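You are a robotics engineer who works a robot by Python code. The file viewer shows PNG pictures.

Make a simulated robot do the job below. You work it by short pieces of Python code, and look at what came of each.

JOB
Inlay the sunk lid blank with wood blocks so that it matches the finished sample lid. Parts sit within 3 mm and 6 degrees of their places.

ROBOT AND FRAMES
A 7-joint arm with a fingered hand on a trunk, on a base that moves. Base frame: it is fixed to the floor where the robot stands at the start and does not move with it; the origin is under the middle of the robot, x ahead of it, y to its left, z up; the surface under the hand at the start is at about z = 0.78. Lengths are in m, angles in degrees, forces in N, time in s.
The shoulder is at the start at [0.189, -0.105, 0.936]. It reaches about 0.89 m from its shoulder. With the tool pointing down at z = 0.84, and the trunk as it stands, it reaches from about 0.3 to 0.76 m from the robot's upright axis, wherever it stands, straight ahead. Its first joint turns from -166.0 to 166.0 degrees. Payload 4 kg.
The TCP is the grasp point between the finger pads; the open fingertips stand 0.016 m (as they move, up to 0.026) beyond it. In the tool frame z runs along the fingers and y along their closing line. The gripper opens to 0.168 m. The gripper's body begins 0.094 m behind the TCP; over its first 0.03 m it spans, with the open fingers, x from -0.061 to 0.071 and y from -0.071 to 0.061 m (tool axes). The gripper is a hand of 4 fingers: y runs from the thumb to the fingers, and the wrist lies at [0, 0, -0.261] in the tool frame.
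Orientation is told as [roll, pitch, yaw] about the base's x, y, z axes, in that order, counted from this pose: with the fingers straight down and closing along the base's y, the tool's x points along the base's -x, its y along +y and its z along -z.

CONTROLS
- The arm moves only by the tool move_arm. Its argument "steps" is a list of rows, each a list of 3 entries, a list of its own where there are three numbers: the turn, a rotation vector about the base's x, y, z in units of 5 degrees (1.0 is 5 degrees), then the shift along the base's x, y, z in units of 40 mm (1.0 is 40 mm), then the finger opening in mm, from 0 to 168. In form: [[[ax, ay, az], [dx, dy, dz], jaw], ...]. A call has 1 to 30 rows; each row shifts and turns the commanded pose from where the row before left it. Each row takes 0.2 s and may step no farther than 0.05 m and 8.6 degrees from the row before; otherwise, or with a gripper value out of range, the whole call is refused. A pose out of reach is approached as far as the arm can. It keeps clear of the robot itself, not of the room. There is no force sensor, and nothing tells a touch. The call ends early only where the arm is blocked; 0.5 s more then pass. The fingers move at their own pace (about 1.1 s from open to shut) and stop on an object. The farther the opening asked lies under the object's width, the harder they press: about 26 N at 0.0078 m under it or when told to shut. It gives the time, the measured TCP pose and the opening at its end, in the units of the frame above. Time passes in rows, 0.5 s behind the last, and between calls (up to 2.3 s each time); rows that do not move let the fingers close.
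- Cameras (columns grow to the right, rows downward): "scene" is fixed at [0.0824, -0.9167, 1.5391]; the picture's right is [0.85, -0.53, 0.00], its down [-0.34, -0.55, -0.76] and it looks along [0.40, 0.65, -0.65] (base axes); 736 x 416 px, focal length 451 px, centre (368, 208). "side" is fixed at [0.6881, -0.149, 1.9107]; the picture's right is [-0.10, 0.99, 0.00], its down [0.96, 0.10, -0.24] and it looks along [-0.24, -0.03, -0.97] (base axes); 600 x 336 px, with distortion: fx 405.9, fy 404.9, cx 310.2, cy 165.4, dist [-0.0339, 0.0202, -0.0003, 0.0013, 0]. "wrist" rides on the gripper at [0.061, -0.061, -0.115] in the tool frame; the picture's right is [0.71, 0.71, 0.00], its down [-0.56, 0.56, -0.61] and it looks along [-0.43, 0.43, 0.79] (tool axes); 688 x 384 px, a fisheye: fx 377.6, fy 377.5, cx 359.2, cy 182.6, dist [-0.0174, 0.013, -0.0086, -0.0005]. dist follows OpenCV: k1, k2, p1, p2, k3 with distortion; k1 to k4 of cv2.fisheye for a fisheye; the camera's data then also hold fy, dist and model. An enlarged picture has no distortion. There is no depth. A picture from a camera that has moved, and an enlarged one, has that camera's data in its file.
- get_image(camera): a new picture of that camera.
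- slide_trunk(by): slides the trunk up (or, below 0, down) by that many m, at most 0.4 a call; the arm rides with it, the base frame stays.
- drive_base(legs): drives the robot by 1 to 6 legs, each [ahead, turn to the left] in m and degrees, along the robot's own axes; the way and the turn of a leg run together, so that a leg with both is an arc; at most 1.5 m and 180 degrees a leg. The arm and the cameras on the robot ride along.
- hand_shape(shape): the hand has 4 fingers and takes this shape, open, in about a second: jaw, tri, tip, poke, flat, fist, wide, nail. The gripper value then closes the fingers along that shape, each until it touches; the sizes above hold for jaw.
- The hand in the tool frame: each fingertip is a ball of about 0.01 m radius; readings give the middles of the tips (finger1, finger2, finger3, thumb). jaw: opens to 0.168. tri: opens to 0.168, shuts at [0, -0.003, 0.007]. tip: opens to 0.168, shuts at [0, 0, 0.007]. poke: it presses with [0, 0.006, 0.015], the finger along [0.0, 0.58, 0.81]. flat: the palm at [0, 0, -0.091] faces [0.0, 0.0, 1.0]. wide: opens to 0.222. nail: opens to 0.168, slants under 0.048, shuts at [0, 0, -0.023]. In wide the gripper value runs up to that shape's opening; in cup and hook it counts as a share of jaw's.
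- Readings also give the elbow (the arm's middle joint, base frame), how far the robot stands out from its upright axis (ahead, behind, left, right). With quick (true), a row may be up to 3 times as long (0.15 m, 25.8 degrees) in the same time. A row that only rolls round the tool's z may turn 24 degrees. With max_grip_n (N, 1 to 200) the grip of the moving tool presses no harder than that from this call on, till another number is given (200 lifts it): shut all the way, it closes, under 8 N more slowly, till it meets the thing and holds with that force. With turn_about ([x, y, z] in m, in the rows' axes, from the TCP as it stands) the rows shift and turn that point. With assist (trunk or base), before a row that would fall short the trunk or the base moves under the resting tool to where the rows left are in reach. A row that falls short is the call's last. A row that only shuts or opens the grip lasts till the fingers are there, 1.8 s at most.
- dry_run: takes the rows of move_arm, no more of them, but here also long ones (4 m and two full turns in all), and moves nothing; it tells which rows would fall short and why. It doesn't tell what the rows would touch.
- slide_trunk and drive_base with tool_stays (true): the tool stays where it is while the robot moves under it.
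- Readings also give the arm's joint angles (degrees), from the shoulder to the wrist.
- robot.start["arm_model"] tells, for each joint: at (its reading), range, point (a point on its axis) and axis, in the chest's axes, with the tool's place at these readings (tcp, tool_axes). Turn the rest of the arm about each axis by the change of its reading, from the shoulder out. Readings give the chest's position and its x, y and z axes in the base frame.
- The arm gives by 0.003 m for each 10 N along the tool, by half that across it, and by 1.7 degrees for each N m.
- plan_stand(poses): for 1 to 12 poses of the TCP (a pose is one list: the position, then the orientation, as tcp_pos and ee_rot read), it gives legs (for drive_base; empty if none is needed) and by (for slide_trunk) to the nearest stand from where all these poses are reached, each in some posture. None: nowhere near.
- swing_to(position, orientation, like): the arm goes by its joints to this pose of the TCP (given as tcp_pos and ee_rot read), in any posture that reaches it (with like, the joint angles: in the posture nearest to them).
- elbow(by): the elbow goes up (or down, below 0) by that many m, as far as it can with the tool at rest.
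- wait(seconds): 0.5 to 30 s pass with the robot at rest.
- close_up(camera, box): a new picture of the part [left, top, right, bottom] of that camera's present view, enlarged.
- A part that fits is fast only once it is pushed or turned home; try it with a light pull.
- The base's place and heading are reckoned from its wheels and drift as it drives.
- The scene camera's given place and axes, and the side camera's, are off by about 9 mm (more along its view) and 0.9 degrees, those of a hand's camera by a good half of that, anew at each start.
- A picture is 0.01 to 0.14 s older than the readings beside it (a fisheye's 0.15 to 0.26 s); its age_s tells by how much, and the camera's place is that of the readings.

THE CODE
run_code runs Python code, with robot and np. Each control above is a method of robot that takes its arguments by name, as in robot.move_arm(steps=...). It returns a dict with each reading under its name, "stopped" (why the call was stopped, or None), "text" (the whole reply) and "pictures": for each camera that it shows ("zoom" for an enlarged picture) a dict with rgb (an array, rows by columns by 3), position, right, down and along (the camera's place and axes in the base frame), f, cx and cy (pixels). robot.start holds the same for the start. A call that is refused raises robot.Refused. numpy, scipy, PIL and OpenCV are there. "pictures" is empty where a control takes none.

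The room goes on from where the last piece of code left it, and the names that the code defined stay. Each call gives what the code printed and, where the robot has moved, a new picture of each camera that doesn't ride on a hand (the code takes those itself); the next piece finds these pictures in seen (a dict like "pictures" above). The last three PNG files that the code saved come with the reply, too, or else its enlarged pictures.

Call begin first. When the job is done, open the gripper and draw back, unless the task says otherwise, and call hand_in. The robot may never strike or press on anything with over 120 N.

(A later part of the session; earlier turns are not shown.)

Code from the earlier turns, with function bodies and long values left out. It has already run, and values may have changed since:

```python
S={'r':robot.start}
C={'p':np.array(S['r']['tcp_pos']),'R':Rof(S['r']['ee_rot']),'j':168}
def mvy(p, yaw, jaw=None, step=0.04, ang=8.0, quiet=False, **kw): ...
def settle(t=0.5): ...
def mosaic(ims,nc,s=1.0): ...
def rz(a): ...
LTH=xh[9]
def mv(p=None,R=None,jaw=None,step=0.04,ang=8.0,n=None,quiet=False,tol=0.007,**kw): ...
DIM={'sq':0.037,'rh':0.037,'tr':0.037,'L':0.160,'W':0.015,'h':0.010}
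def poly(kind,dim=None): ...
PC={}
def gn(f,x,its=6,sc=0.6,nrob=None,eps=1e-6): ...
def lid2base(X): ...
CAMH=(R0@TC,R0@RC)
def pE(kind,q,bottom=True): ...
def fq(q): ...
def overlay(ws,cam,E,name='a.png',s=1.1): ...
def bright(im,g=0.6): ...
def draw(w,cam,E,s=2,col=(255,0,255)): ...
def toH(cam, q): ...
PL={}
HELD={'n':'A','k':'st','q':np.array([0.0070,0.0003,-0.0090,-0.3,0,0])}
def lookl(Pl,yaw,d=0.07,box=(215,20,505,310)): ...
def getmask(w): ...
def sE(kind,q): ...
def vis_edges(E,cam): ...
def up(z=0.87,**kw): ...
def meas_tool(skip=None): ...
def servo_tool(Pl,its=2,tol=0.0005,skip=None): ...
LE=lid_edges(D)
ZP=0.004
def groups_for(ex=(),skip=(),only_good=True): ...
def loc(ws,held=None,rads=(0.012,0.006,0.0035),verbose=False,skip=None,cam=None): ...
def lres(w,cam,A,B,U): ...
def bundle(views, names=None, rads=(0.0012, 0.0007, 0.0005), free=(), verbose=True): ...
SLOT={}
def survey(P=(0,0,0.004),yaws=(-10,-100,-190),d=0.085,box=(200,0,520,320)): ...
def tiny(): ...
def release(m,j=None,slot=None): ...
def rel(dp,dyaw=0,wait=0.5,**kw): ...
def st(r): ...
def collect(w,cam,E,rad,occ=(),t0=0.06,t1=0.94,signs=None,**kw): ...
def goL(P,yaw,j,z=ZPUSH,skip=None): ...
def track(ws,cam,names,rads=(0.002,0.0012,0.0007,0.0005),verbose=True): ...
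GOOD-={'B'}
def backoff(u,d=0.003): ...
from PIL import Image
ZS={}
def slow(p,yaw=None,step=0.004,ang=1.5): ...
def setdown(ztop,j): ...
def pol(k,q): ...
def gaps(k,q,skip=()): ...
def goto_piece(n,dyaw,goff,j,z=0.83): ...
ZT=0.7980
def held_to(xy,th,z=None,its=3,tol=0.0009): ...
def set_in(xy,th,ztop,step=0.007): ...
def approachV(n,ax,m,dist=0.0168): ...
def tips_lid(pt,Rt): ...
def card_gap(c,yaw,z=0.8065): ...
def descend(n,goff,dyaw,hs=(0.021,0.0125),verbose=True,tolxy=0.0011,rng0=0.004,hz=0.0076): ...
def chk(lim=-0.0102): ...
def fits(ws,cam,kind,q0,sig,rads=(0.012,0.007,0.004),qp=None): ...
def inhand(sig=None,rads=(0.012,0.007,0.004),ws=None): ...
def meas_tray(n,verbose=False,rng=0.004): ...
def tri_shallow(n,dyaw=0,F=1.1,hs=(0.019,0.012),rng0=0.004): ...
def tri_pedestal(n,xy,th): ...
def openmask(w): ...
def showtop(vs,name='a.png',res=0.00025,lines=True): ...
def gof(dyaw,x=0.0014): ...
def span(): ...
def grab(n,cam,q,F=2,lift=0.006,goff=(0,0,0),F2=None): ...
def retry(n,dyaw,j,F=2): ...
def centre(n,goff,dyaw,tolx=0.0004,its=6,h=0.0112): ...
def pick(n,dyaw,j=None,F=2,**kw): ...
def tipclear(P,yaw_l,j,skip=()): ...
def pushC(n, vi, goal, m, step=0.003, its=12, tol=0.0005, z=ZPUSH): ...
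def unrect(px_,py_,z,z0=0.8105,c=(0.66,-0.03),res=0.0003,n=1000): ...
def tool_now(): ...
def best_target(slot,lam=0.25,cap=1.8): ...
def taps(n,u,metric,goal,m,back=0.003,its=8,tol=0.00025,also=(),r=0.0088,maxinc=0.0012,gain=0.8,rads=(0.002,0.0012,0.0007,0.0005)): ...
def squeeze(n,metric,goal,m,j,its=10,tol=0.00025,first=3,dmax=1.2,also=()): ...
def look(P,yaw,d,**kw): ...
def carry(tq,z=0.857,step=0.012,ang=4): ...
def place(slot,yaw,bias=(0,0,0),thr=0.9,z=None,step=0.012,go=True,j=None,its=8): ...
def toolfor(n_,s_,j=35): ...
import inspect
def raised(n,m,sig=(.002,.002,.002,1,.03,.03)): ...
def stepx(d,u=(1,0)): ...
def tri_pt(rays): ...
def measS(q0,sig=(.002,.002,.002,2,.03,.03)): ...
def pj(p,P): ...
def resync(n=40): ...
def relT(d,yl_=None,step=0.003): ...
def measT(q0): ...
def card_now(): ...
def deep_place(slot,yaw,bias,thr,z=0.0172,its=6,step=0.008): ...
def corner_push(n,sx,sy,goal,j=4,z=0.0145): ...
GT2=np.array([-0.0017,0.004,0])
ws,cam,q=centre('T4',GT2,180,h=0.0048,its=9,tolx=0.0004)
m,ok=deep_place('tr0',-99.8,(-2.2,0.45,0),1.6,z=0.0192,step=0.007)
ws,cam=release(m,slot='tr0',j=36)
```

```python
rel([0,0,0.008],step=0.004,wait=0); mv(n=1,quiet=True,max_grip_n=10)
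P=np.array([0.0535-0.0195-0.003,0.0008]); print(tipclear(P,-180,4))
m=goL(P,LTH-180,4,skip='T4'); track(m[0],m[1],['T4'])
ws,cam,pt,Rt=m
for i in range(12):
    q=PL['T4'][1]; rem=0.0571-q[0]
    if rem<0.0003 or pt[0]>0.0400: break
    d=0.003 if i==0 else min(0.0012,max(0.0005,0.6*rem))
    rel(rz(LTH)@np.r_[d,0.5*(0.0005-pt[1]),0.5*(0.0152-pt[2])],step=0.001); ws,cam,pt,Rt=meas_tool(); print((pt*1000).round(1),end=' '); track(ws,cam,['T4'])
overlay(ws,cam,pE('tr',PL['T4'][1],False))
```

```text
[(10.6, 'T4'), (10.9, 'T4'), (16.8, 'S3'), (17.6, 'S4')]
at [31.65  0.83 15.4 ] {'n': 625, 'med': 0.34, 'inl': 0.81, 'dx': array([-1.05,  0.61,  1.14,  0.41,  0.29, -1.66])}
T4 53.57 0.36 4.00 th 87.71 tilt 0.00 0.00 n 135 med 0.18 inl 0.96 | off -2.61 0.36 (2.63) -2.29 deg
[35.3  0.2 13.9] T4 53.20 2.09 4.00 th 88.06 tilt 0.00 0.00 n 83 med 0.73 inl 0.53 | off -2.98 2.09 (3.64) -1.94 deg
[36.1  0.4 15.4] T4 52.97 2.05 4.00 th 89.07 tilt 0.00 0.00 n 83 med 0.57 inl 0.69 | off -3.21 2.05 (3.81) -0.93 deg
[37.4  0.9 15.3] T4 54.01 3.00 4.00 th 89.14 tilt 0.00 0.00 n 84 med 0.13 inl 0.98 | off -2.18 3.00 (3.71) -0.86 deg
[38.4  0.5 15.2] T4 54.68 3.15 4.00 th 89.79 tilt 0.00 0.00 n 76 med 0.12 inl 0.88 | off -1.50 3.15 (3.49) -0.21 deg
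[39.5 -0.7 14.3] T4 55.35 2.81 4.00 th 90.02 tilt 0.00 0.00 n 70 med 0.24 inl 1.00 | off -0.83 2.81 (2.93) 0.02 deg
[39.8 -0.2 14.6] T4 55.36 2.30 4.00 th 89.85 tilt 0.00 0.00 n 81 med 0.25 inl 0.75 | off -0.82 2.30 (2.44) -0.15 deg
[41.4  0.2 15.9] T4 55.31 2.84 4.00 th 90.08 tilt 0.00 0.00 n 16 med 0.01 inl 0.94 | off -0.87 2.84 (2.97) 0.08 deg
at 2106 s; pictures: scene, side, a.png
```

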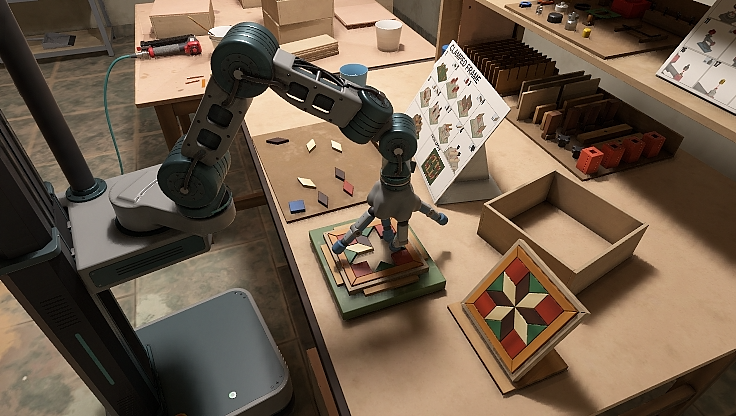

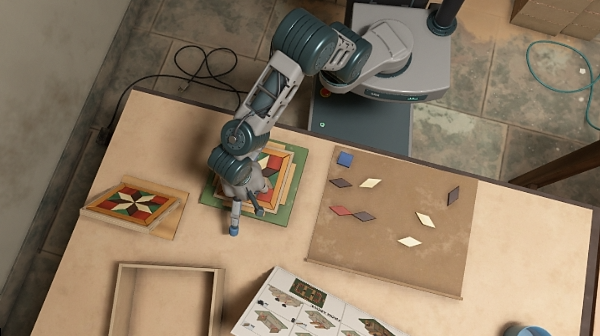

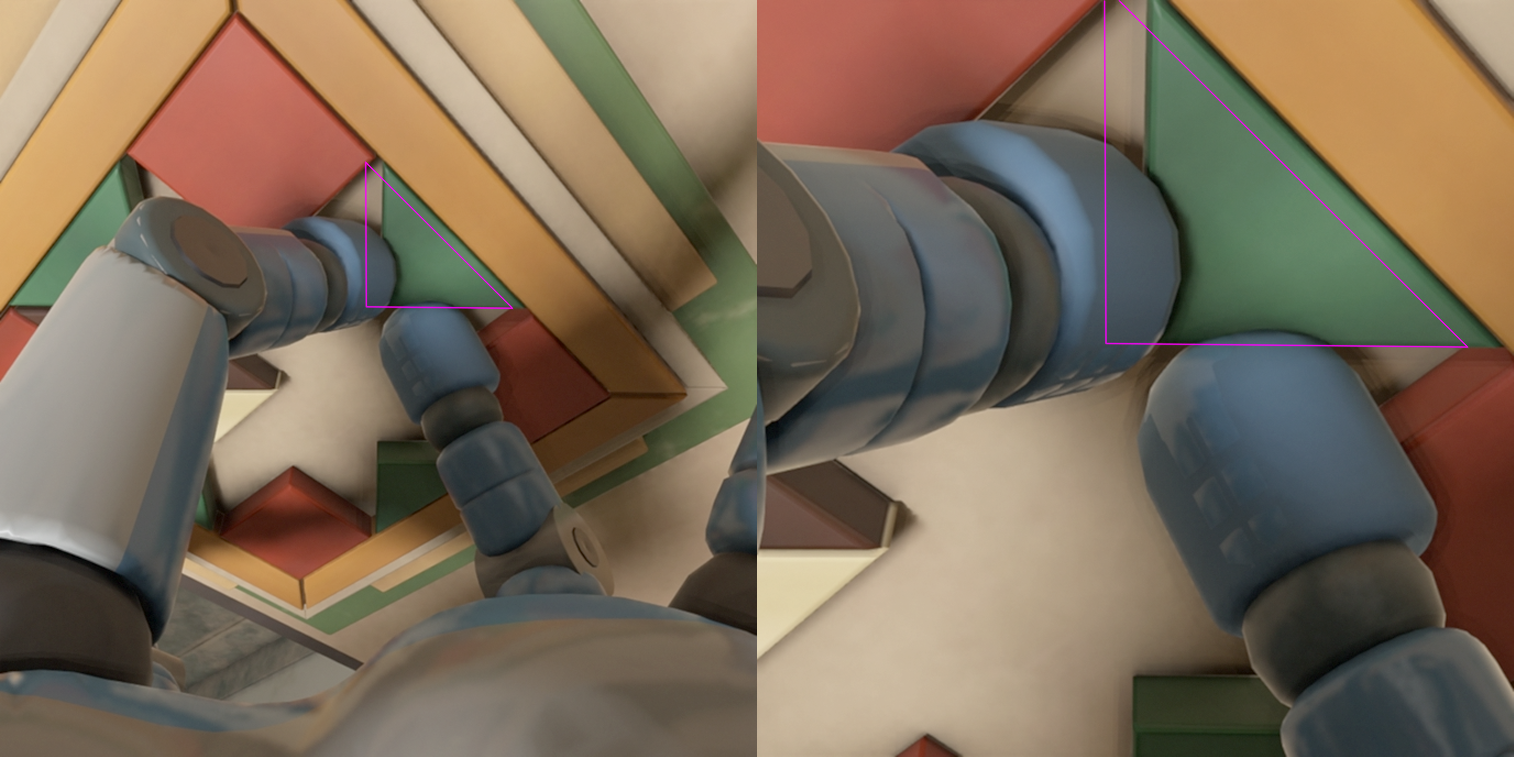

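```python
backoff((1,0),d=0.004); PL['T4'][1][:4]=[0.0575,0.0003,ZP,90]; GOOD.add('T4')
mv(jaw=120,n=1,quiet=True)
vs=survey(); bundle(vs,rads=(0.002,0.0012,0.0007,0.0005),free=()); showtop(vs,res=0.0003)
```

```text
A -73.08 0.02 4.00 th -90.06 tilt 0.00 0.00 n 207 med 0.56 inl 0.63 | off 0.22 0.02 (0.22) -0.06 deg
B 0.68 74.28 4.00 th 179.93 tilt 0.00 0.00 n 172 med 0.12 inl 0.98 | off 0.68 0.99 (1.20) -0.07 deg
S1 -46.02 46.72 4.00 th -0.11 tilt 0.00 0.00 n 141 med 0.26 inl 0.76 | off 0.15 0.55 (0.57) -0.11 deg
T1 -0.55 57.36 4.00 th 179.89 tilt 0.00 0.00 n 127 med 0.11 inl 1.00 | off -0.55 1.18 (1.30) -0.11 deg
D4 -13.62 33.10 4.00 th 112.61 tilt 0.00 0.00 n 167 med 0.26 inl 0.81 | off -0.10 0.45 (0.46) 0.11 deg
Ds 0.96 -73.06 4.00 th -0.06 tilt 0.00 0.00 n 169 med 0.14 inl 0.99 | off 0.96 0.24 (0.99) -0.06 deg
T2 0.08 -56.64 4.00 th -0.08 tilt 0.00 0.00 n 197 med 0.30 inl 0.89 | off 0.08 -0.46 (0.46) -0.08 deg
T3 -56.70 1.02 4.00 th -89.89 tilt 0.00 0.00 n 96 med 0.28 inl 0.81 | off -0.51 1.02 (1.14) 0.11 deg
S2 -46.66 -46.60 4.00 th -0.06 tilt 0.00 0.00 n 212 med 0.22 inl 0.85 | off -0.49 -0.43 (0.65) -0.06 deg
C4 -31.60 13.61 4.00 th -21.37 tilt 0.00 0.00 n 168 med 0.25 inl 0.86 | off 1.04 0.09 (1.05) 1.13 deg
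Cs 74.13 1.10 4.00 th 89.87 tilt 0.00 0.00 n 144 med 0.17 inl 0.98 | off 0.83 1.10 (1.38) -0.13 deg
S3 47.11 47.33 4.00 th -0.60 tilt 0.00 0.00 n 191 med 0.24 inl 0.94 | off 0.93 1.16 (1.49) -0.60 deg
S4 47.63 -46.73 4.00 th -90.05 tilt 0.00 0.00 n 228 med 0.31 inl 0.75 | off 1.46 -0.56 (1.56) -0.05 deg
T4 57.63 1.63 4.00 th 89.86 tilt 0.00 0.00 n 203 med 0.28 inl 0.64 | off 1.45 1.63 (2.18) -0.14 deg
at 2118 s; pictures: scene, side, a.png
```

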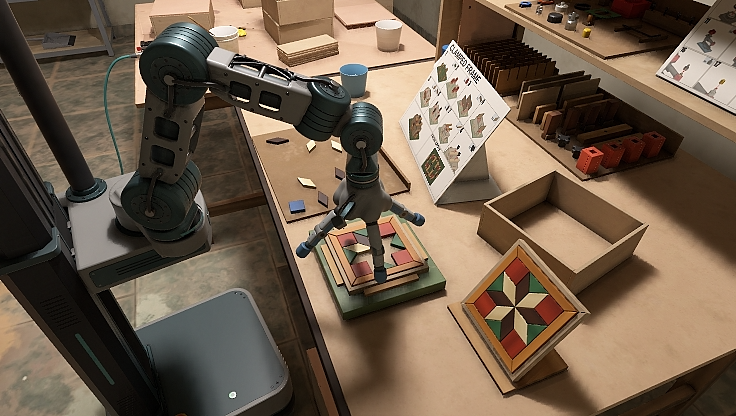

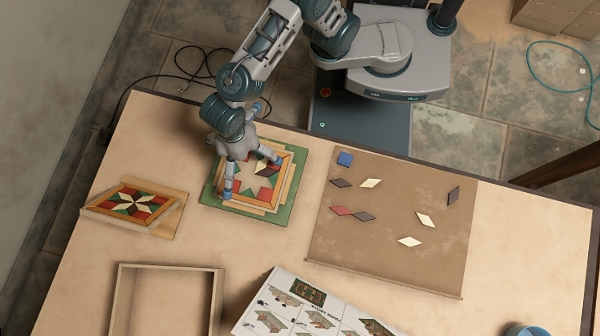

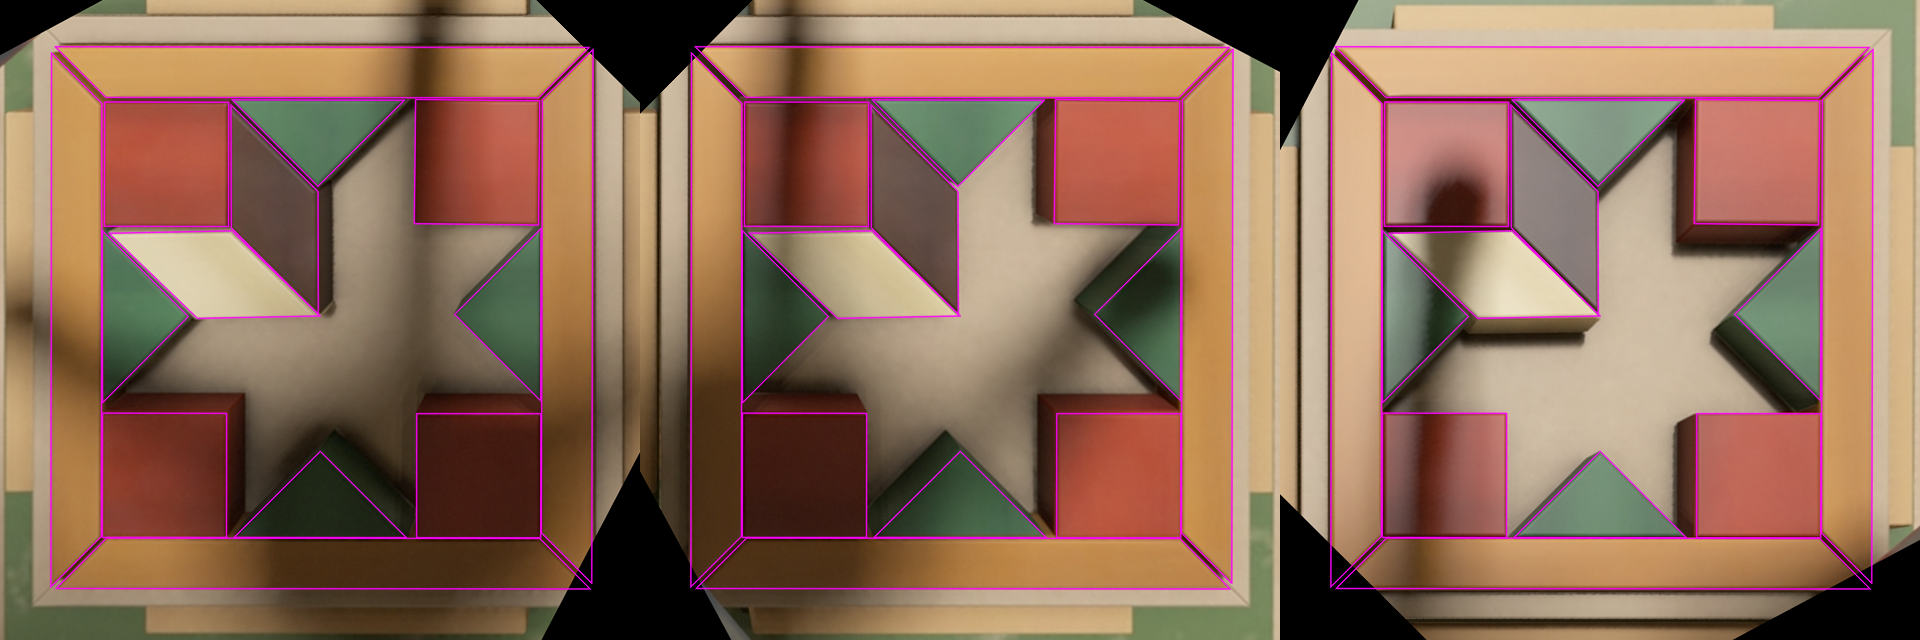

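```python
for n,E,o in groups_for()[:3]:
    print(n,len(E))
    if n not in PL:
        for e in E: print(e[0],(e[1]*1000).round(2),(e[2]*1000).round(2))
```

```text
None 12
out [90.3 90.3  0. ] [-90.3  90.3   0. ]
out [-90.3  90.3   0. ] [-90.3 -90.3   0. ]
out [-90.3 -90.3   0. ] [ 90.3 -90.3   0. ]
out [ 90.3 -90.3   0. ] [90.3 90.3  0. ]
in [81.25 81.25  0.  ] [-81.25  81.25   0.  ]
in [-81.25  81.25   0.  ] [-81.25 -81.25   0.  ]
in [-81.25 -81.25   0.  ] [ 81.25 -81.25   0.  ]
in [ 81.25 -81.25   0.  ] [81.25 81.25  0.  ]
floor [81.25 81.25 -5.1 ] [-81.25  81.25  -5.1 ]
floor [-81.25  81.25  -5.1 ] [-81.25 -81.25  -5.1 ]
floor [-81.25 -81.25  -5.1 ] [ 81.25 -81.25  -5.1 ]
floor [ 81.25 -81.25  -5.1 ] [81.25 81.25 -5.1 ]
None 16
board [114.98 125.07 -15.33] [-115.06  125.07  -15.33]
board [-115.06  125.07  -15.33] [-115.06 -124.98  -15.33]
board [-115.06 -124.98  -15.33] [ 114.98 -124.98  -15.33]
board [ 114.98 -124.98  -15.33] [114.98 125.07 -15.33]
cleat [ 60.04 104.65  -5.9 ] [-60.04 104.65  -5.9 ]
cleat [-104.65   60.04   -5.9 ] [-104.65  -60.04   -5.9 ]
cleat [ -60.04 -104.65   -5.9 ] [  60.04 -104.65   -5.9 ]
cleat [104.65 -60.04  -5.9 ] [104.65  60.04  -5.9 ]
cend [60.04 95.65 -5.9 ] [ 60.04 104.65  -5.9 ]
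cend [-60.04 104.65  -5.9 ] [-60.04  95.65  -5.9 ]
cend [-95.65  60.04  -5.9 ] [-104.65   60.04   -5.9 ]
cend [-104.65  -60.04   -5.9 ] [-95.65 -60.04  -5.9 ]
cend [-60.04 -95.65  -5.9 ] [ -60.04 -104.65   -5.9 ]
cend [  60.04 -104.65   -5.9 ] [ 60.04 -95.65  -5.9 ]
cend [ 95.65 -60.04  -5.9 ] [104.65 -60.04  -5.9 ]
cend [104.65  60.04  -5.9 ] [95.65 60.04 -5.9 ]
A 8
at 2118 s; pictures: none, as the robot has not moved
```

```python
def fit_group(vs,gi,rr=0.001):
    n,E,o=groups_for()[gi]; items=[]
    for w,cam,_ in vs:
        mpp=np.linalg.norm(cam[0])/w['f']; cl=collect(w,cam,E,max(1.8,rr/mpp),occ=o,mask=getmask(w),minmag=2.0,t0=0.08,t1=0.92)
        if cl: items.append((w,cam,np.concatenate([np.full(len(e[1]),e[0]) for e in cl]),np.concatenate([e[2] for e in cl])))
    A=np.array([e[1] for e in E]); B=np.array([e[2] for e in E]); N=sum(len(i[2]) for i in items)
    def f(x):
        R=rz(x[2]*1000); t=np.array([x[0],x[1],0]); return np.concatenate([lres(w,cam,(A@R.T+t)[ei],(B@R.T+t)[ei],U) for w,cam,ei,U in items]+[x/0.003])
    x,r,H=gn(f,np.zeros(3),its=6,sc=0.6,nrob=N); print('group',gi,(x*1000).round(2),N,round(float(np.median(abs(r[:N]))),2)); return x
def shift_jig(x):
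    R=rz(x[2]*1000); t=np.array([x[0],x[1],0])
    for i,e in enumerate(LE):
        if e[0] not in('out','in','floor'): LE[i]=(e[0],R@e[1]+t,R@e[2]+t)
def regauge(vs,its=3):
    for it in range(its):
        x1=fit_group(vs,0); x2=fit_group(vs,1); shift_jig(x2)
        Ri=rz(-x1[2]*1000); t=np.array([x1[0],x1[1],0])
        shift_jig(np.r_[(-Ri@t)[:2],-x1[2]])
        for n in PL: PL[n][1][:3]=Ri@(PL[n][1][:3]-t); PL[n][1][3]-=x1[2]*1000
        for v in vs: v[1]=(Ri@(v[1][0]-t),Ri@v[1][1])
        bundle(vs,rads=(0.0007,0.0005),verbose=(it==its-1))
LE0=list(LE); PL0={n:[k,q.copy()] for n,(k,q) in PL.items()}
w=lookl((0,0,0.004),-55,0.10,(190,0,530,340)); vs.append([w,loc([w]),False])
w=lookl((0,0,0.004),-145,0.10,(190,0,530,340)); vs.append([w,loc([w]),False])
w=lookl((0,0,0.004),-270,0.085,(200,0,520,320)); vs.append([w,loc([w]),False])
bundle(vs,rads=(0.001,0.0007,0.0005),verbose=False); regauge(vs); print(LE[12][1]*1000-LE0[12][1]*1000); tiny()
```

```text
group 0 [0.12 0.52 0.03] 791 0.67
group 1 [-0.02 -0.03 -0.01] 890 0.2
group 0 [0.1  0.11 0.  ] 753 0.52
group 1 [-0.01 -0.04 -0.01] 892 0.21
group 0 [ 0.09  0.02 -0.03] 744 0.46
group 1 [-0.01 -0.01 -0.01] 892 0.21
A -73.45 -0.69 4.00 th -90.07 tilt 0.00 0.00 n 285 med 0.21 inl 0.97 | off -0.16 -0.69 (0.71) -0.07 deg
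B 0.35 73.57 4.00 th 179.90 tilt 0.00 0.00 n 356 med 0.16 inl 0.99 | off 0.35 0.28 (0.45) -0.10 deg
S1 -46.44 46.07 4.00 th -0.22 tilt 0.00 0.00 n 298 med 0.25 inl 0.70 | off -0.27 -0.10 (0.29) -0.22 deg
T1 -0.98 56.70 4.00 th 179.82 tilt 0.00 0.00 n 295 med 0.15 inl 0.98 | off -0.98 0.52 (1.11) -0.18 deg
D4 -14.01 32.19 4.00 th 112.50 tilt 0.00 0.00 n 348 med 0.25 inl 0.95 | off -0.48 -0.46 (0.67) 0.00 deg
Ds 0.79 -73.80 4.00 th -0.17 tilt 0.00 0.00 n 353 med 0.17 inl 0.90 | off 0.79 -0.50 (0.93) -0.17 deg
T2 -0.22 -57.43 4.00 th -0.05 tilt 0.00 0.00 n 395 med 0.29 inl 0.74 | off -0.22 -1.25 (1.27) -0.05 deg
T3 -57.02 0.55 4.00 th -89.68 tilt 0.00 0.00 n 172 med 0.24 inl 0.92 | off -0.84 0.55 (1.00) 0.32 deg
S2 -47.15 -47.23 4.00 th 0.00 tilt 0.00 0.00 n 427 med 0.29 inl 0.74 | off -0.98 -1.06 (1.44) 0.00 deg
C4 -32.12 12.88 4.00 th -21.80 tilt 0.00 0.00 n 350 med 0.40 inl 0.90 | off 0.53 -0.64 (0.83) 0.70 deg
Cs 73.74 0.46 4.00 th 89.88 tilt 0.00 0.00 n 301 med 0.14 inl 1.00 | off 0.45 0.46 (0.64) -0.12 deg
S3 46.64 46.56 4.00 th -0.60 tilt 0.00 0.00 n 441 med 0.18 inl 0.88 | off 0.47 0.38 (0.61) -0.60 deg
S4 47.11 -47.47 4.00 th -90.06 tilt 0.00 0.00 n 471 med 0.46 inl 0.65 | off 0.94 -1.30 (1.61) -0.06 deg
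T4 57.17 0.77 4.00 th 90.00 tilt 0.00 0.00 n 366 med 0.30 inl 0.78 | off 0.99 0.77 (1.26) -0.00 deg
[-0.26267767 -0.81712346  0.        ]
at 2128 s; pictures: scene, side, a.png
```

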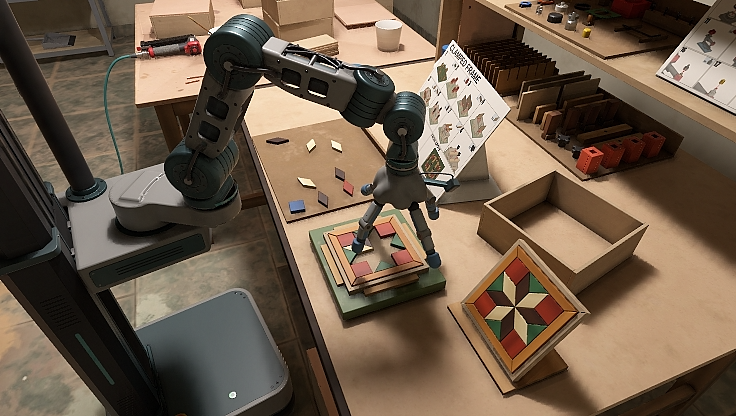

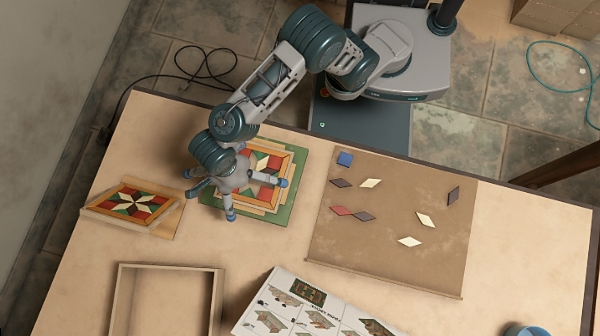

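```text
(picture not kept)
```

```python
def drag(n,off,press=0.0016,tol=0.0003,its=14,yl=None,dth=None,at=(0,0),stay=False):
    """closed tips rest on the block's top and slide it to nominal+off (mm)"""
    k,q=PL[n]; goal=SLOT[n][:2]+np.array(off)/1000
    if yl is None: yl=min([q[3]-90+180*i for i in range(-3,3) if -255<q[3]-90+180*i<45],key=lambda y:abs(y+LTH-C['yaw']))
    P=q[:2]+np.array(at)/1000+(rz(yl)@np.array([0.0014,0,0]))[:2]-0.5*(goal-q[:2])
    up(0.858); mv(n=1,quiet=True,max_grip_n=6); mvy(lid2base([P[0],P[1],0.037]),LTH+yl,jaw=0,quiet=True,tol=0.01); mvy(lid2base([P[0],P[1],0.030]),LTH+yl,step=0.005,quiet=True); settle()
    ws,cam,pt,Rt=servo_tool([P[0],P[1],0.026],its=2,tol=0.001); z0=C['p'][2]-pt[2]
    was=n in GOOD; GOOD.discard(n); track(ws,cam,[n]); rel([0,0,0.0225-press-pt[2]],step=0.001); p_start=None
    for i in range(its):
        ws,cam,pt,Rt=meas_tool(); print((pt*1000).round(1),'lag %.1f'%((pt[2]+z0-C['p'][2])*1000),end=' '); track(ws,cam,[n],rads=(0.0012,0.0007,0.0005))
        e=goal-PL[n][1][:2]; L=np.linalg.norm(e); lag=pt[2]+z0-C['p'][2]
        if p_start is None: p_start=pt.copy()
        if L<tol or np.linalg.norm((pt-p_start)[:2])>0.009: break
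        rel(rz(LTH)@np.r_[e/L*min(0.001,0.0003+L),-np.clip(0.5*(press-lag),-0.0005,0.0005)],step=0.001)
    rel([0,0,0.007],step=0.003); ws,cam,pt,Rt=meas_tool(); track(ws,cam,[n],rads=(0.0012,0.0007,0.0005)); GOOD.add(n)
    overlay(ws,cam,pE(k,PL[n][1],False)); print(gaps(k,PL[n][1],skip=(n,)))
drag('D4',(-0.8,0.7))
```

```text
D4 -13.95 32.19 4.00 th 113.10 tilt 0.00 0.00 n 46 med 0.11 inl 0.93 | off -0.43 -0.46 (0.63) 0.60 deg
[-16.   30.5  22.8] lag 1.9 D4 -13.93 32.19 4.00 th 113.03 tilt 0.00 0.00 n 41 med 0.10 inl 0.98 | off -0.40 -0.46 (0.61) 0.53 deg
[-16.2  32.8  23. ] lag 1.9 D4 -13.91 32.19 4.00 th 113.03 tilt 0.00 0.00 n 35 med 0.10 inl 0.97 | off -0.39 -0.46 (0.60) 0.53 deg
[-16.2  32.7  23. ] lag 1.7 D4 -13.92 32.19 4.00 th 113.01 tilt 0.00 0.00 n 36 med 0.12 inl 0.97 | off -0.40 -0.46 (0.61) 0.51 deg
[-16.7  33.9  22.9] lag 1.7 D4 -13.91 32.19 4.00 th 113.07 tilt 0.00 0.00 n 34 med 0.11 inl 0.91 | off -0.39 -0.46 (0.60) 0.57 deg
[-17.3  35.3  22.9] lag 1.6 D4 -13.89 32.19 4.00 th 113.06 tilt 0.00 0.00 n 32 med 0.12 inl 0.97 | off -0.36 -0.46 (0.59) 0.56 deg
[-17.3  35.2  22.9] lag 1.6 D4 -13.89 32.19 4.00 th 113.03 tilt 0.00 0.00 n 33 med 0.10 inl 1.00 | off -0.37 -0.46 (0.59) 0.53 deg
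[-18.2  36.7  22.9] lag 1.6 D4 -13.86 32.19 4.00 th 112.98 tilt 0.00 0.00 n 31 med 0.12 inl 0.97 | off -0.34 -0.46 (0.57) 0.48 deg
[-19.   37.   22.9] lag 1.6 D4 -13.92 32.19 4.00 th 113.06 tilt 0.00 0.00 n 31 med 0.13 inl 1.00 | off -0.40 -0.46 (0.61) 0.56 deg
[-18.9  39.1  23.6] lag 2.3 D4 -14.06 32.19 4.00 th 112.32 tilt 0.00 0.00 n 27 med 0.37 inl 0.59 | off -0.53 -0.46 (0.70) -0.18 deg
D4 -13.70 32.19 4.00 th 113.13 tilt 0.00 0.00 n 41 med 0.24 inl 0.54 | off -0.17 -0.46 (0.49) 0.63 deg
[(0.6, 'C4'), (0.68, 'S1'), (1.04, 'T1'), (2.56, 'B')]
at 2147 s; pictures: scene, side, a.png
```

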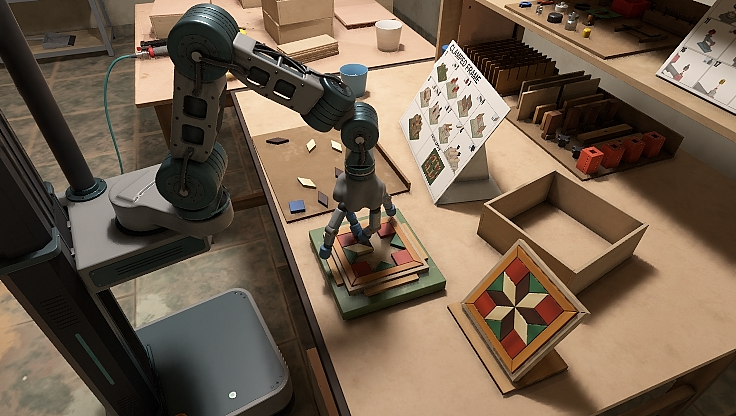

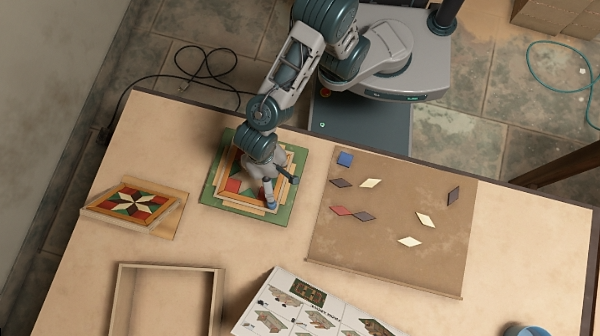

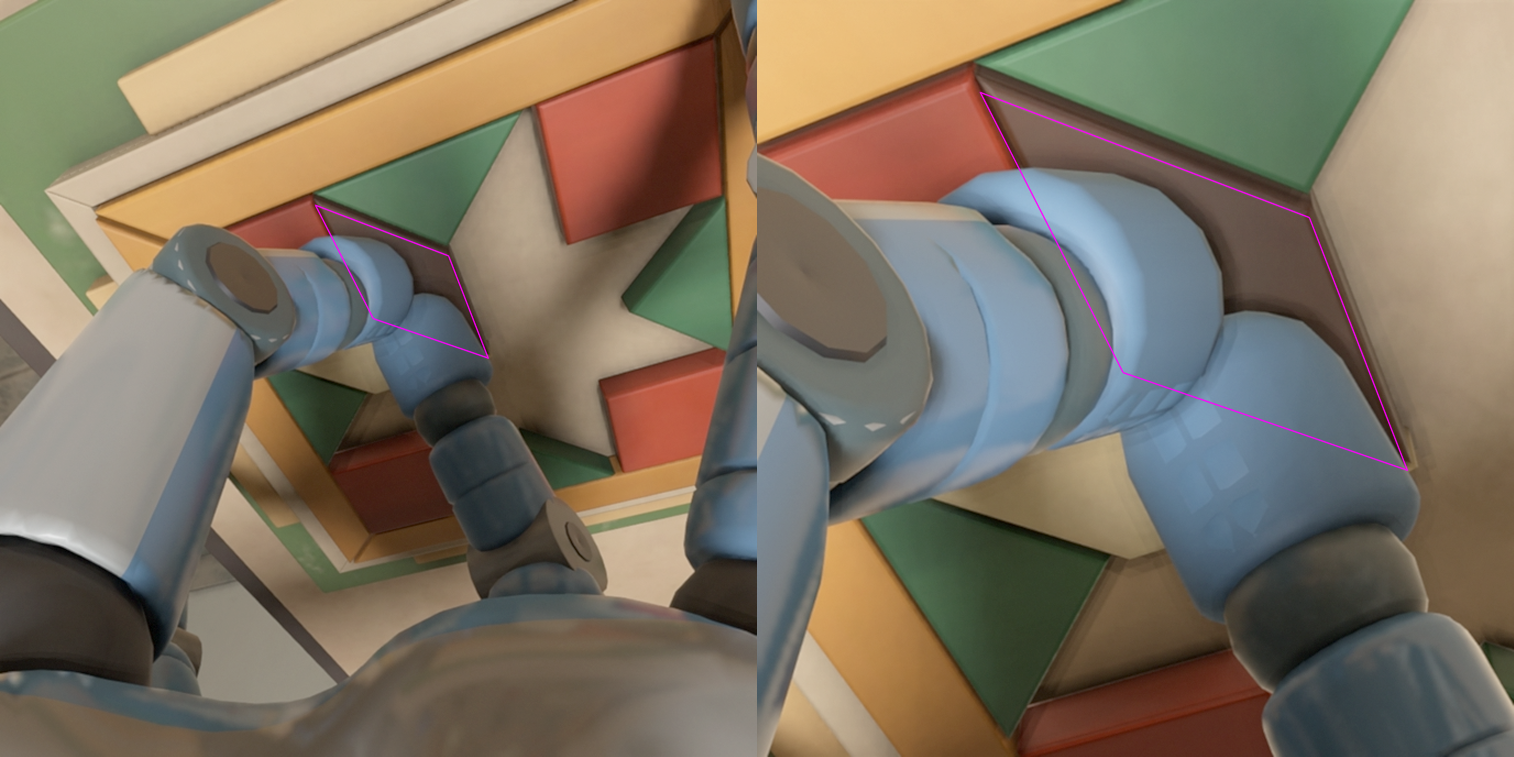

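```python
def resurvey(yaws=(-10,-100,-190),rads=(0.002,0.0012,0.0007,0.0005),lines=True,free=()):
    global vs
    up(); mv(jaw=120,n=1,quiet=True,max_grip_n=10)
    vs=survey(yaws=yaws); bundle(vs,rads=rads,free=free); showtop(vs,res=0.0003,lines=lines)
resurvey()
```

```text
A -73.42 -0.69 4.00 th -90.15 tilt 0.00 0.00 n 162 med 0.17 inl 0.99 | off -0.12 -0.69 (0.70) -0.15 deg
B 0.32 73.57 4.00 th 179.88 tilt 0.00 0.00 n 166 med 0.11 inl 0.99 | off 0.32 0.27 (0.42) -0.12 deg
S1 -46.42 46.05 4.00 th -0.14 tilt 0.00 0.00 n 136 med 0.18 inl 0.74 | off -0.25 -0.12 (0.28) -0.14 deg
T1 -0.33 57.26 4.00 th 179.82 tilt 0.00 0.00 n 113 med 0.18 inl 0.81 | off -0.33 1.08 (1.13) -0.18 deg
D4 -14.01 32.52 4.00 th 112.64 tilt 0.00 0.00 n 165 med 0.17 inl 0.98 | off -0.48 -0.13 (0.50) 0.14 deg
Ds 0.68 -73.81 4.00 th -0.13 tilt 0.00 0.00 n 139 med 0.13 inl 0.99 | off 0.68 -0.51 (0.85) -0.13 deg
T2 -0.33 -57.34 4.00 th -0.11 tilt 0.00 0.00 n 204 med 0.28 inl 0.93 | off -0.33 -1.16 (1.20) -0.11 deg
T3 -57.14 0.32 4.00 th -89.79 tilt 0.00 0.00 n 113 med 0.30 inl 0.75 | off -0.95 0.32 (1.01) 0.21 deg
S2 -47.10 -47.28 4.00 th -0.06 tilt 0.00 0.00 n 212 med 0.16 inl 0.84 | off -0.93 -1.11 (1.44) -0.06 deg
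C4 -31.98 12.93 4.00 th -21.42 tilt 0.00 0.00 n 167 med 0.18 inl 0.85 | off 0.67 -0.60 (0.90) 1.08 deg
Cs 73.79 0.14 4.00 th 89.87 tilt 0.00 0.00 n 143 med 0.17 inl 1.00 | off 0.49 0.14 (0.51) -0.13 deg
S3 46.69 46.57 4.00 th -0.60 tilt 0.00 0.00 n 198 med 0.16 inl 0.89 | off 0.52 0.40 (0.65) -0.60 deg
S4 47.25 -47.49 4.00 th -90.07 tilt 0.00 0.00 n 227 med 0.34 inl 0.73 | off 1.08 -1.31 (1.70) -0.07 deg
T4 57.17 0.79 4.00 th 89.94 tilt 0.00 0.00 n 206 med 0.28 inl 0.73 | off 0.99 0.79 (1.26) -0.06 deg
at 2157 s; pictures: scene, side, a.png
```

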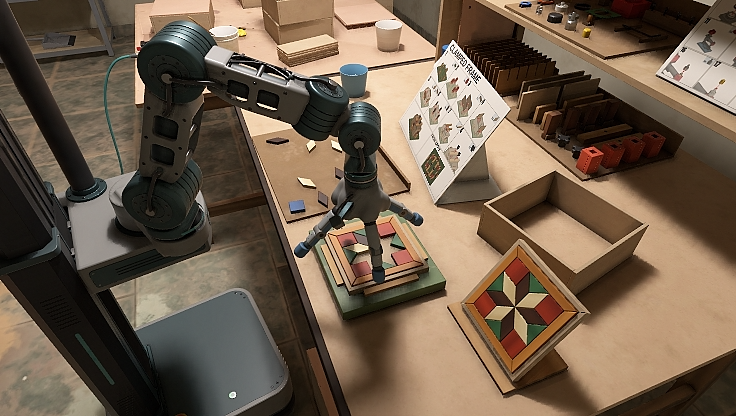

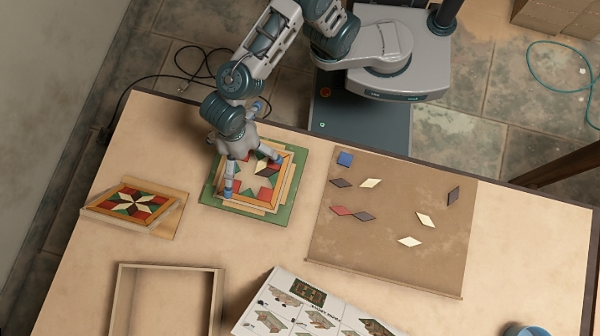

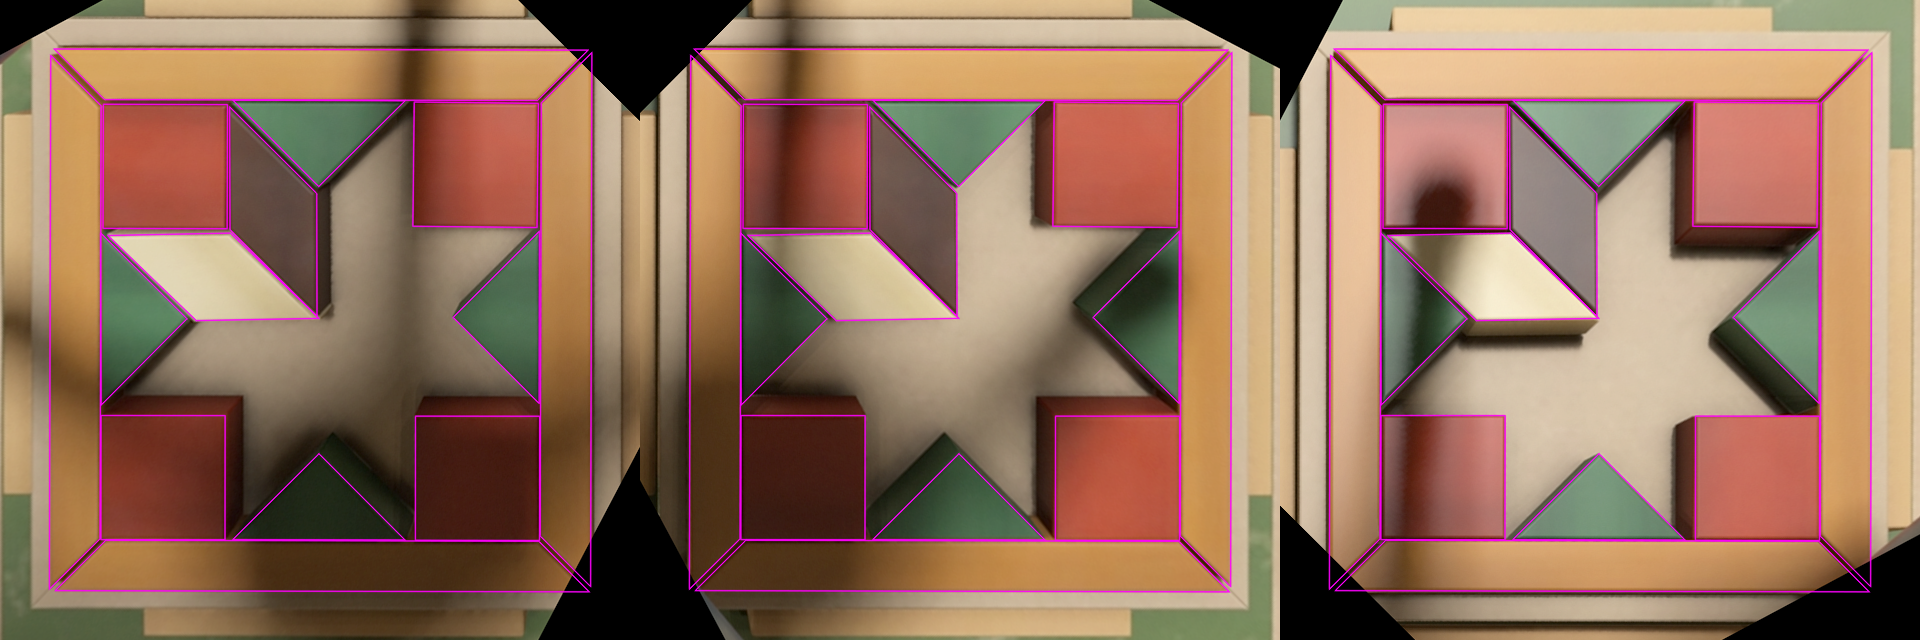

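```python
PL['T1'][1][:2]=[-0.0007,0.0568]
def to_pedestal(n,ped,dyaw,yaw_t=None,along=0.008):
    pd=PC[ped][1]
    yaw=min([pd[2]+180*i for i in range(-3,3) if -205<pd[2]+180*i<115],key=lambda y:abs(y-(C['yaw'] if yaw_t is None else yaw_t)))
    xy=pd[:2]+along*np.array([np.cos(np.radians(pd[2])),np.sin(np.radians(pd[2]))]); qh=HELD['q']
    slow([C['p'][0],C['p'][1],0.8205],step=0.002)
    slow(np.r_[xy-(rz(yaw)@qh[:3])[:2],0.8205],yaw,step=0.008,ang=3)
    held_to(xy,yaw+qh[3],its=2,tol=0.0015); setdown(ZT+0.0093,34)
    ws,cam,q,pt,Rt,info=meas_tray(n); print(fq(q),info); PC[n][1]=np.array([q[0],q[1],q[3]])
    overlay(ws,cam,vis_edges(sE('rh',q),cam))
for s_ in ('d2','c0'): best_target(s_)
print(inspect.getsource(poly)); print(DIM)
mv(jaw=34,n=1,quiet=True)
pick('D3',22.5,F=1.3); to_pedestal('D3','C2',22.5)
```

```text
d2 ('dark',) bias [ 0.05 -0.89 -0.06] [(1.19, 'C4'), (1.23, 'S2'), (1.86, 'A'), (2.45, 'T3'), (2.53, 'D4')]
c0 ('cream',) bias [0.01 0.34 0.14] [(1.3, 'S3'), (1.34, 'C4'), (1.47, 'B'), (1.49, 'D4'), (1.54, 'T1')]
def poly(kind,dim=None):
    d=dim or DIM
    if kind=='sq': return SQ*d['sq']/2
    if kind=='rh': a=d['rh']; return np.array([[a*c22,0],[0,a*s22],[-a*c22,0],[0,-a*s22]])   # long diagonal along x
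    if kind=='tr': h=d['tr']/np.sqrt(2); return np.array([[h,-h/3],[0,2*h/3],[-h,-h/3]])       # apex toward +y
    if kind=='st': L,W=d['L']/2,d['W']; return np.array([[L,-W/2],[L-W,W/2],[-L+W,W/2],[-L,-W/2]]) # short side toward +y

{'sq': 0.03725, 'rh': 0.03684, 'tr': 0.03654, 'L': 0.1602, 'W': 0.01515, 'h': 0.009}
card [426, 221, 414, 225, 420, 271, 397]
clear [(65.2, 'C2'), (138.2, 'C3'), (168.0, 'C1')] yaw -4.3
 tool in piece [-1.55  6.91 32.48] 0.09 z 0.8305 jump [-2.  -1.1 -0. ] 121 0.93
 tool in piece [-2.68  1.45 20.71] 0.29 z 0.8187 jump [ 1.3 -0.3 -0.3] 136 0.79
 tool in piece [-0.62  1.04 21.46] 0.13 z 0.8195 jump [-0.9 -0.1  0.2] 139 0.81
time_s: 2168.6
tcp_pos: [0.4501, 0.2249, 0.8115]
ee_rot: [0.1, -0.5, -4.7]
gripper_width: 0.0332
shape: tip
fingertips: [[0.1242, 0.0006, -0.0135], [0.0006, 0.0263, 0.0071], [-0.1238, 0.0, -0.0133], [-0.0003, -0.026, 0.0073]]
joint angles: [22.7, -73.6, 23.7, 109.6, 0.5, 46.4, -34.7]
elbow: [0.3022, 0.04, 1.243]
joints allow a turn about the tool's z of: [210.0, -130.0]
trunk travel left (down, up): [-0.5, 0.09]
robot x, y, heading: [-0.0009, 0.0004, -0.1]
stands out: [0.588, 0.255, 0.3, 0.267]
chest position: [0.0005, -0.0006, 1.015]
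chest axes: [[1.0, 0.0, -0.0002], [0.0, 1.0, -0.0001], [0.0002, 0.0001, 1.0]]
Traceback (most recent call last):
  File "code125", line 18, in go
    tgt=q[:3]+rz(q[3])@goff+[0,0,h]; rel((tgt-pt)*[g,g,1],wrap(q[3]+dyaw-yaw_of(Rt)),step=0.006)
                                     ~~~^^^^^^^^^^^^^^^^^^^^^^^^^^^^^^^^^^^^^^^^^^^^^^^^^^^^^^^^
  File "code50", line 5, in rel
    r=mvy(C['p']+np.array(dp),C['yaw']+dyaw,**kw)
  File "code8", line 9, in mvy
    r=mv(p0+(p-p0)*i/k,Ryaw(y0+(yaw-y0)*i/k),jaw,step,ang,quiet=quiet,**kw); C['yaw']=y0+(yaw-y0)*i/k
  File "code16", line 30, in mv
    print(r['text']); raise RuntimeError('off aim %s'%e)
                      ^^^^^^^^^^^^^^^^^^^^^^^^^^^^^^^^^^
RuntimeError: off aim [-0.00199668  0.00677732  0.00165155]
at 2169 s; pictures: scene, side, 4716_zoom.png, 4719_zoom.png, 4720_zoom.png
```

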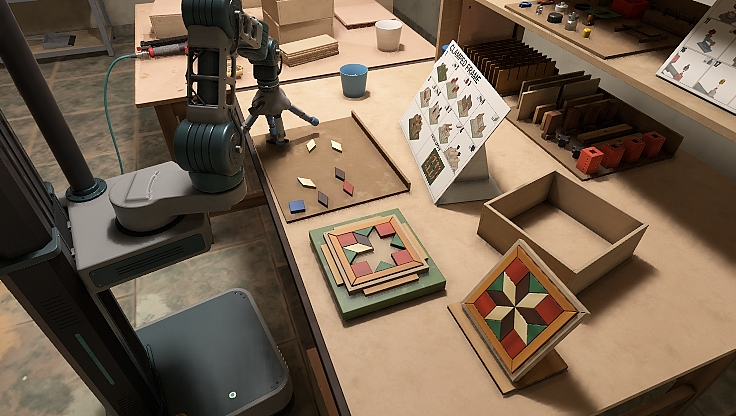

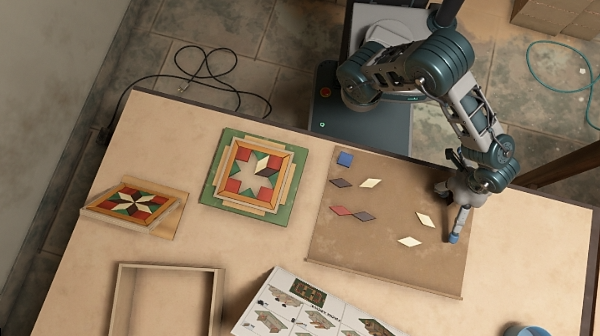

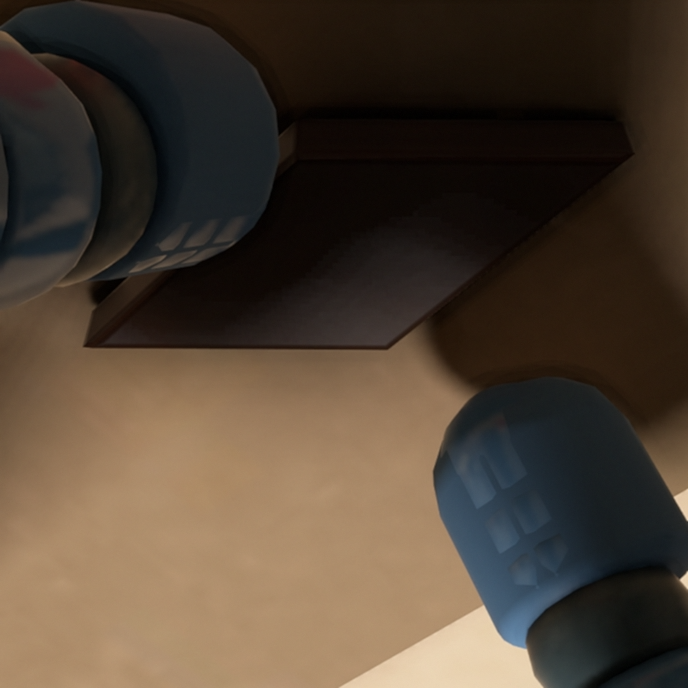

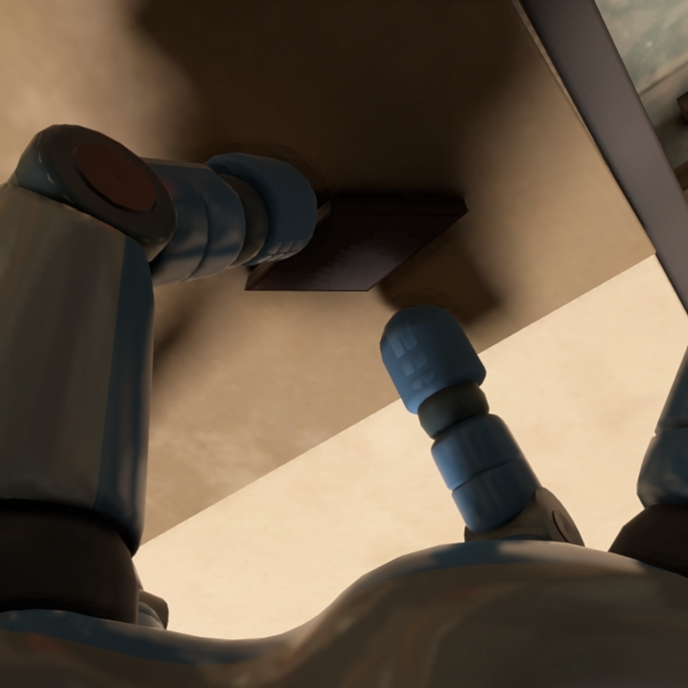

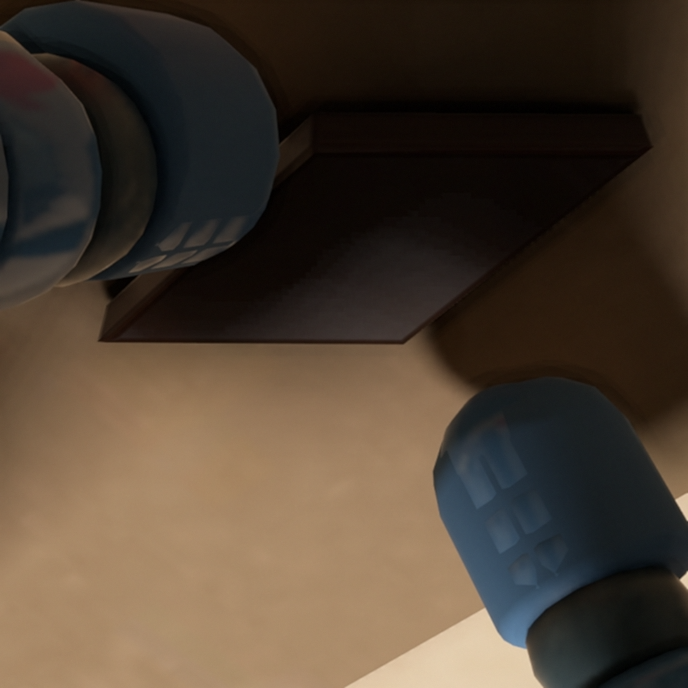

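```python
resync(4); g=gof(22.5)
ws,cam,q=descend('D3',g,22.5,hs=(0.0125,),hz=0.0095,rng0=0.002); ws,cam,q=centre('D3',g,22.5,h=0.0086,tolx=0.001,its=5)
ims=[draw(dict(w,rgb=bright(w['rgb'],0.55)),cam,vis_edges(sE('rh',q),cam),1.1) for w in ws]; Image.fromarray(mosaic(ims,2)).save('a.png'); print(st(S['r']))
```

```text
resync [-1.   5.8  0.3] [ 0.09 -0.51  0.16]
 tool in piece [-0.81  1.77 12.98] 0.15 z 0.8110 jump [-0.7 -0.6 -0.4] 143 0.62
 tool in piece [-0.97 -1.44 13.37] -0.43 z 0.8114 jump [0.8 1.4 0.5] 163 0.83
 tool in piece [ 0.04 -1.29 11.92] 0.08 z 0.8099 jump [ 0.3 -0.3  0. ] 159 0.87
 tool in piece [ 0.31  0.46 10.74] 0.14 z 0.8087 jump [-0.1  0.3 -0.1] 157 0.93
 tool in piece [ 1.24 -0.06 10.44] 0.07 z 0.8084 jump [0.4 0.2 0.1] 164 0.92
 tool in piece [ 1.25 -0.06 10.44] -0.07 z 0.8084 165 0.93
 tool in piece [0.14 0.08 9.49] -0.12 z 0.8075 156 0.94
 tool in piece [ 0.14 -0.6   8.93] -0.09 z 0.8069 165 0.98
t 2174.6 w 33.7 f2 26.3 7.1 th -26.0 7.3 f1 124.2 -13.5 f3 -123.8 -13.3 z 0.8068
at 2175 s; pictures: scene, side, a.png
```

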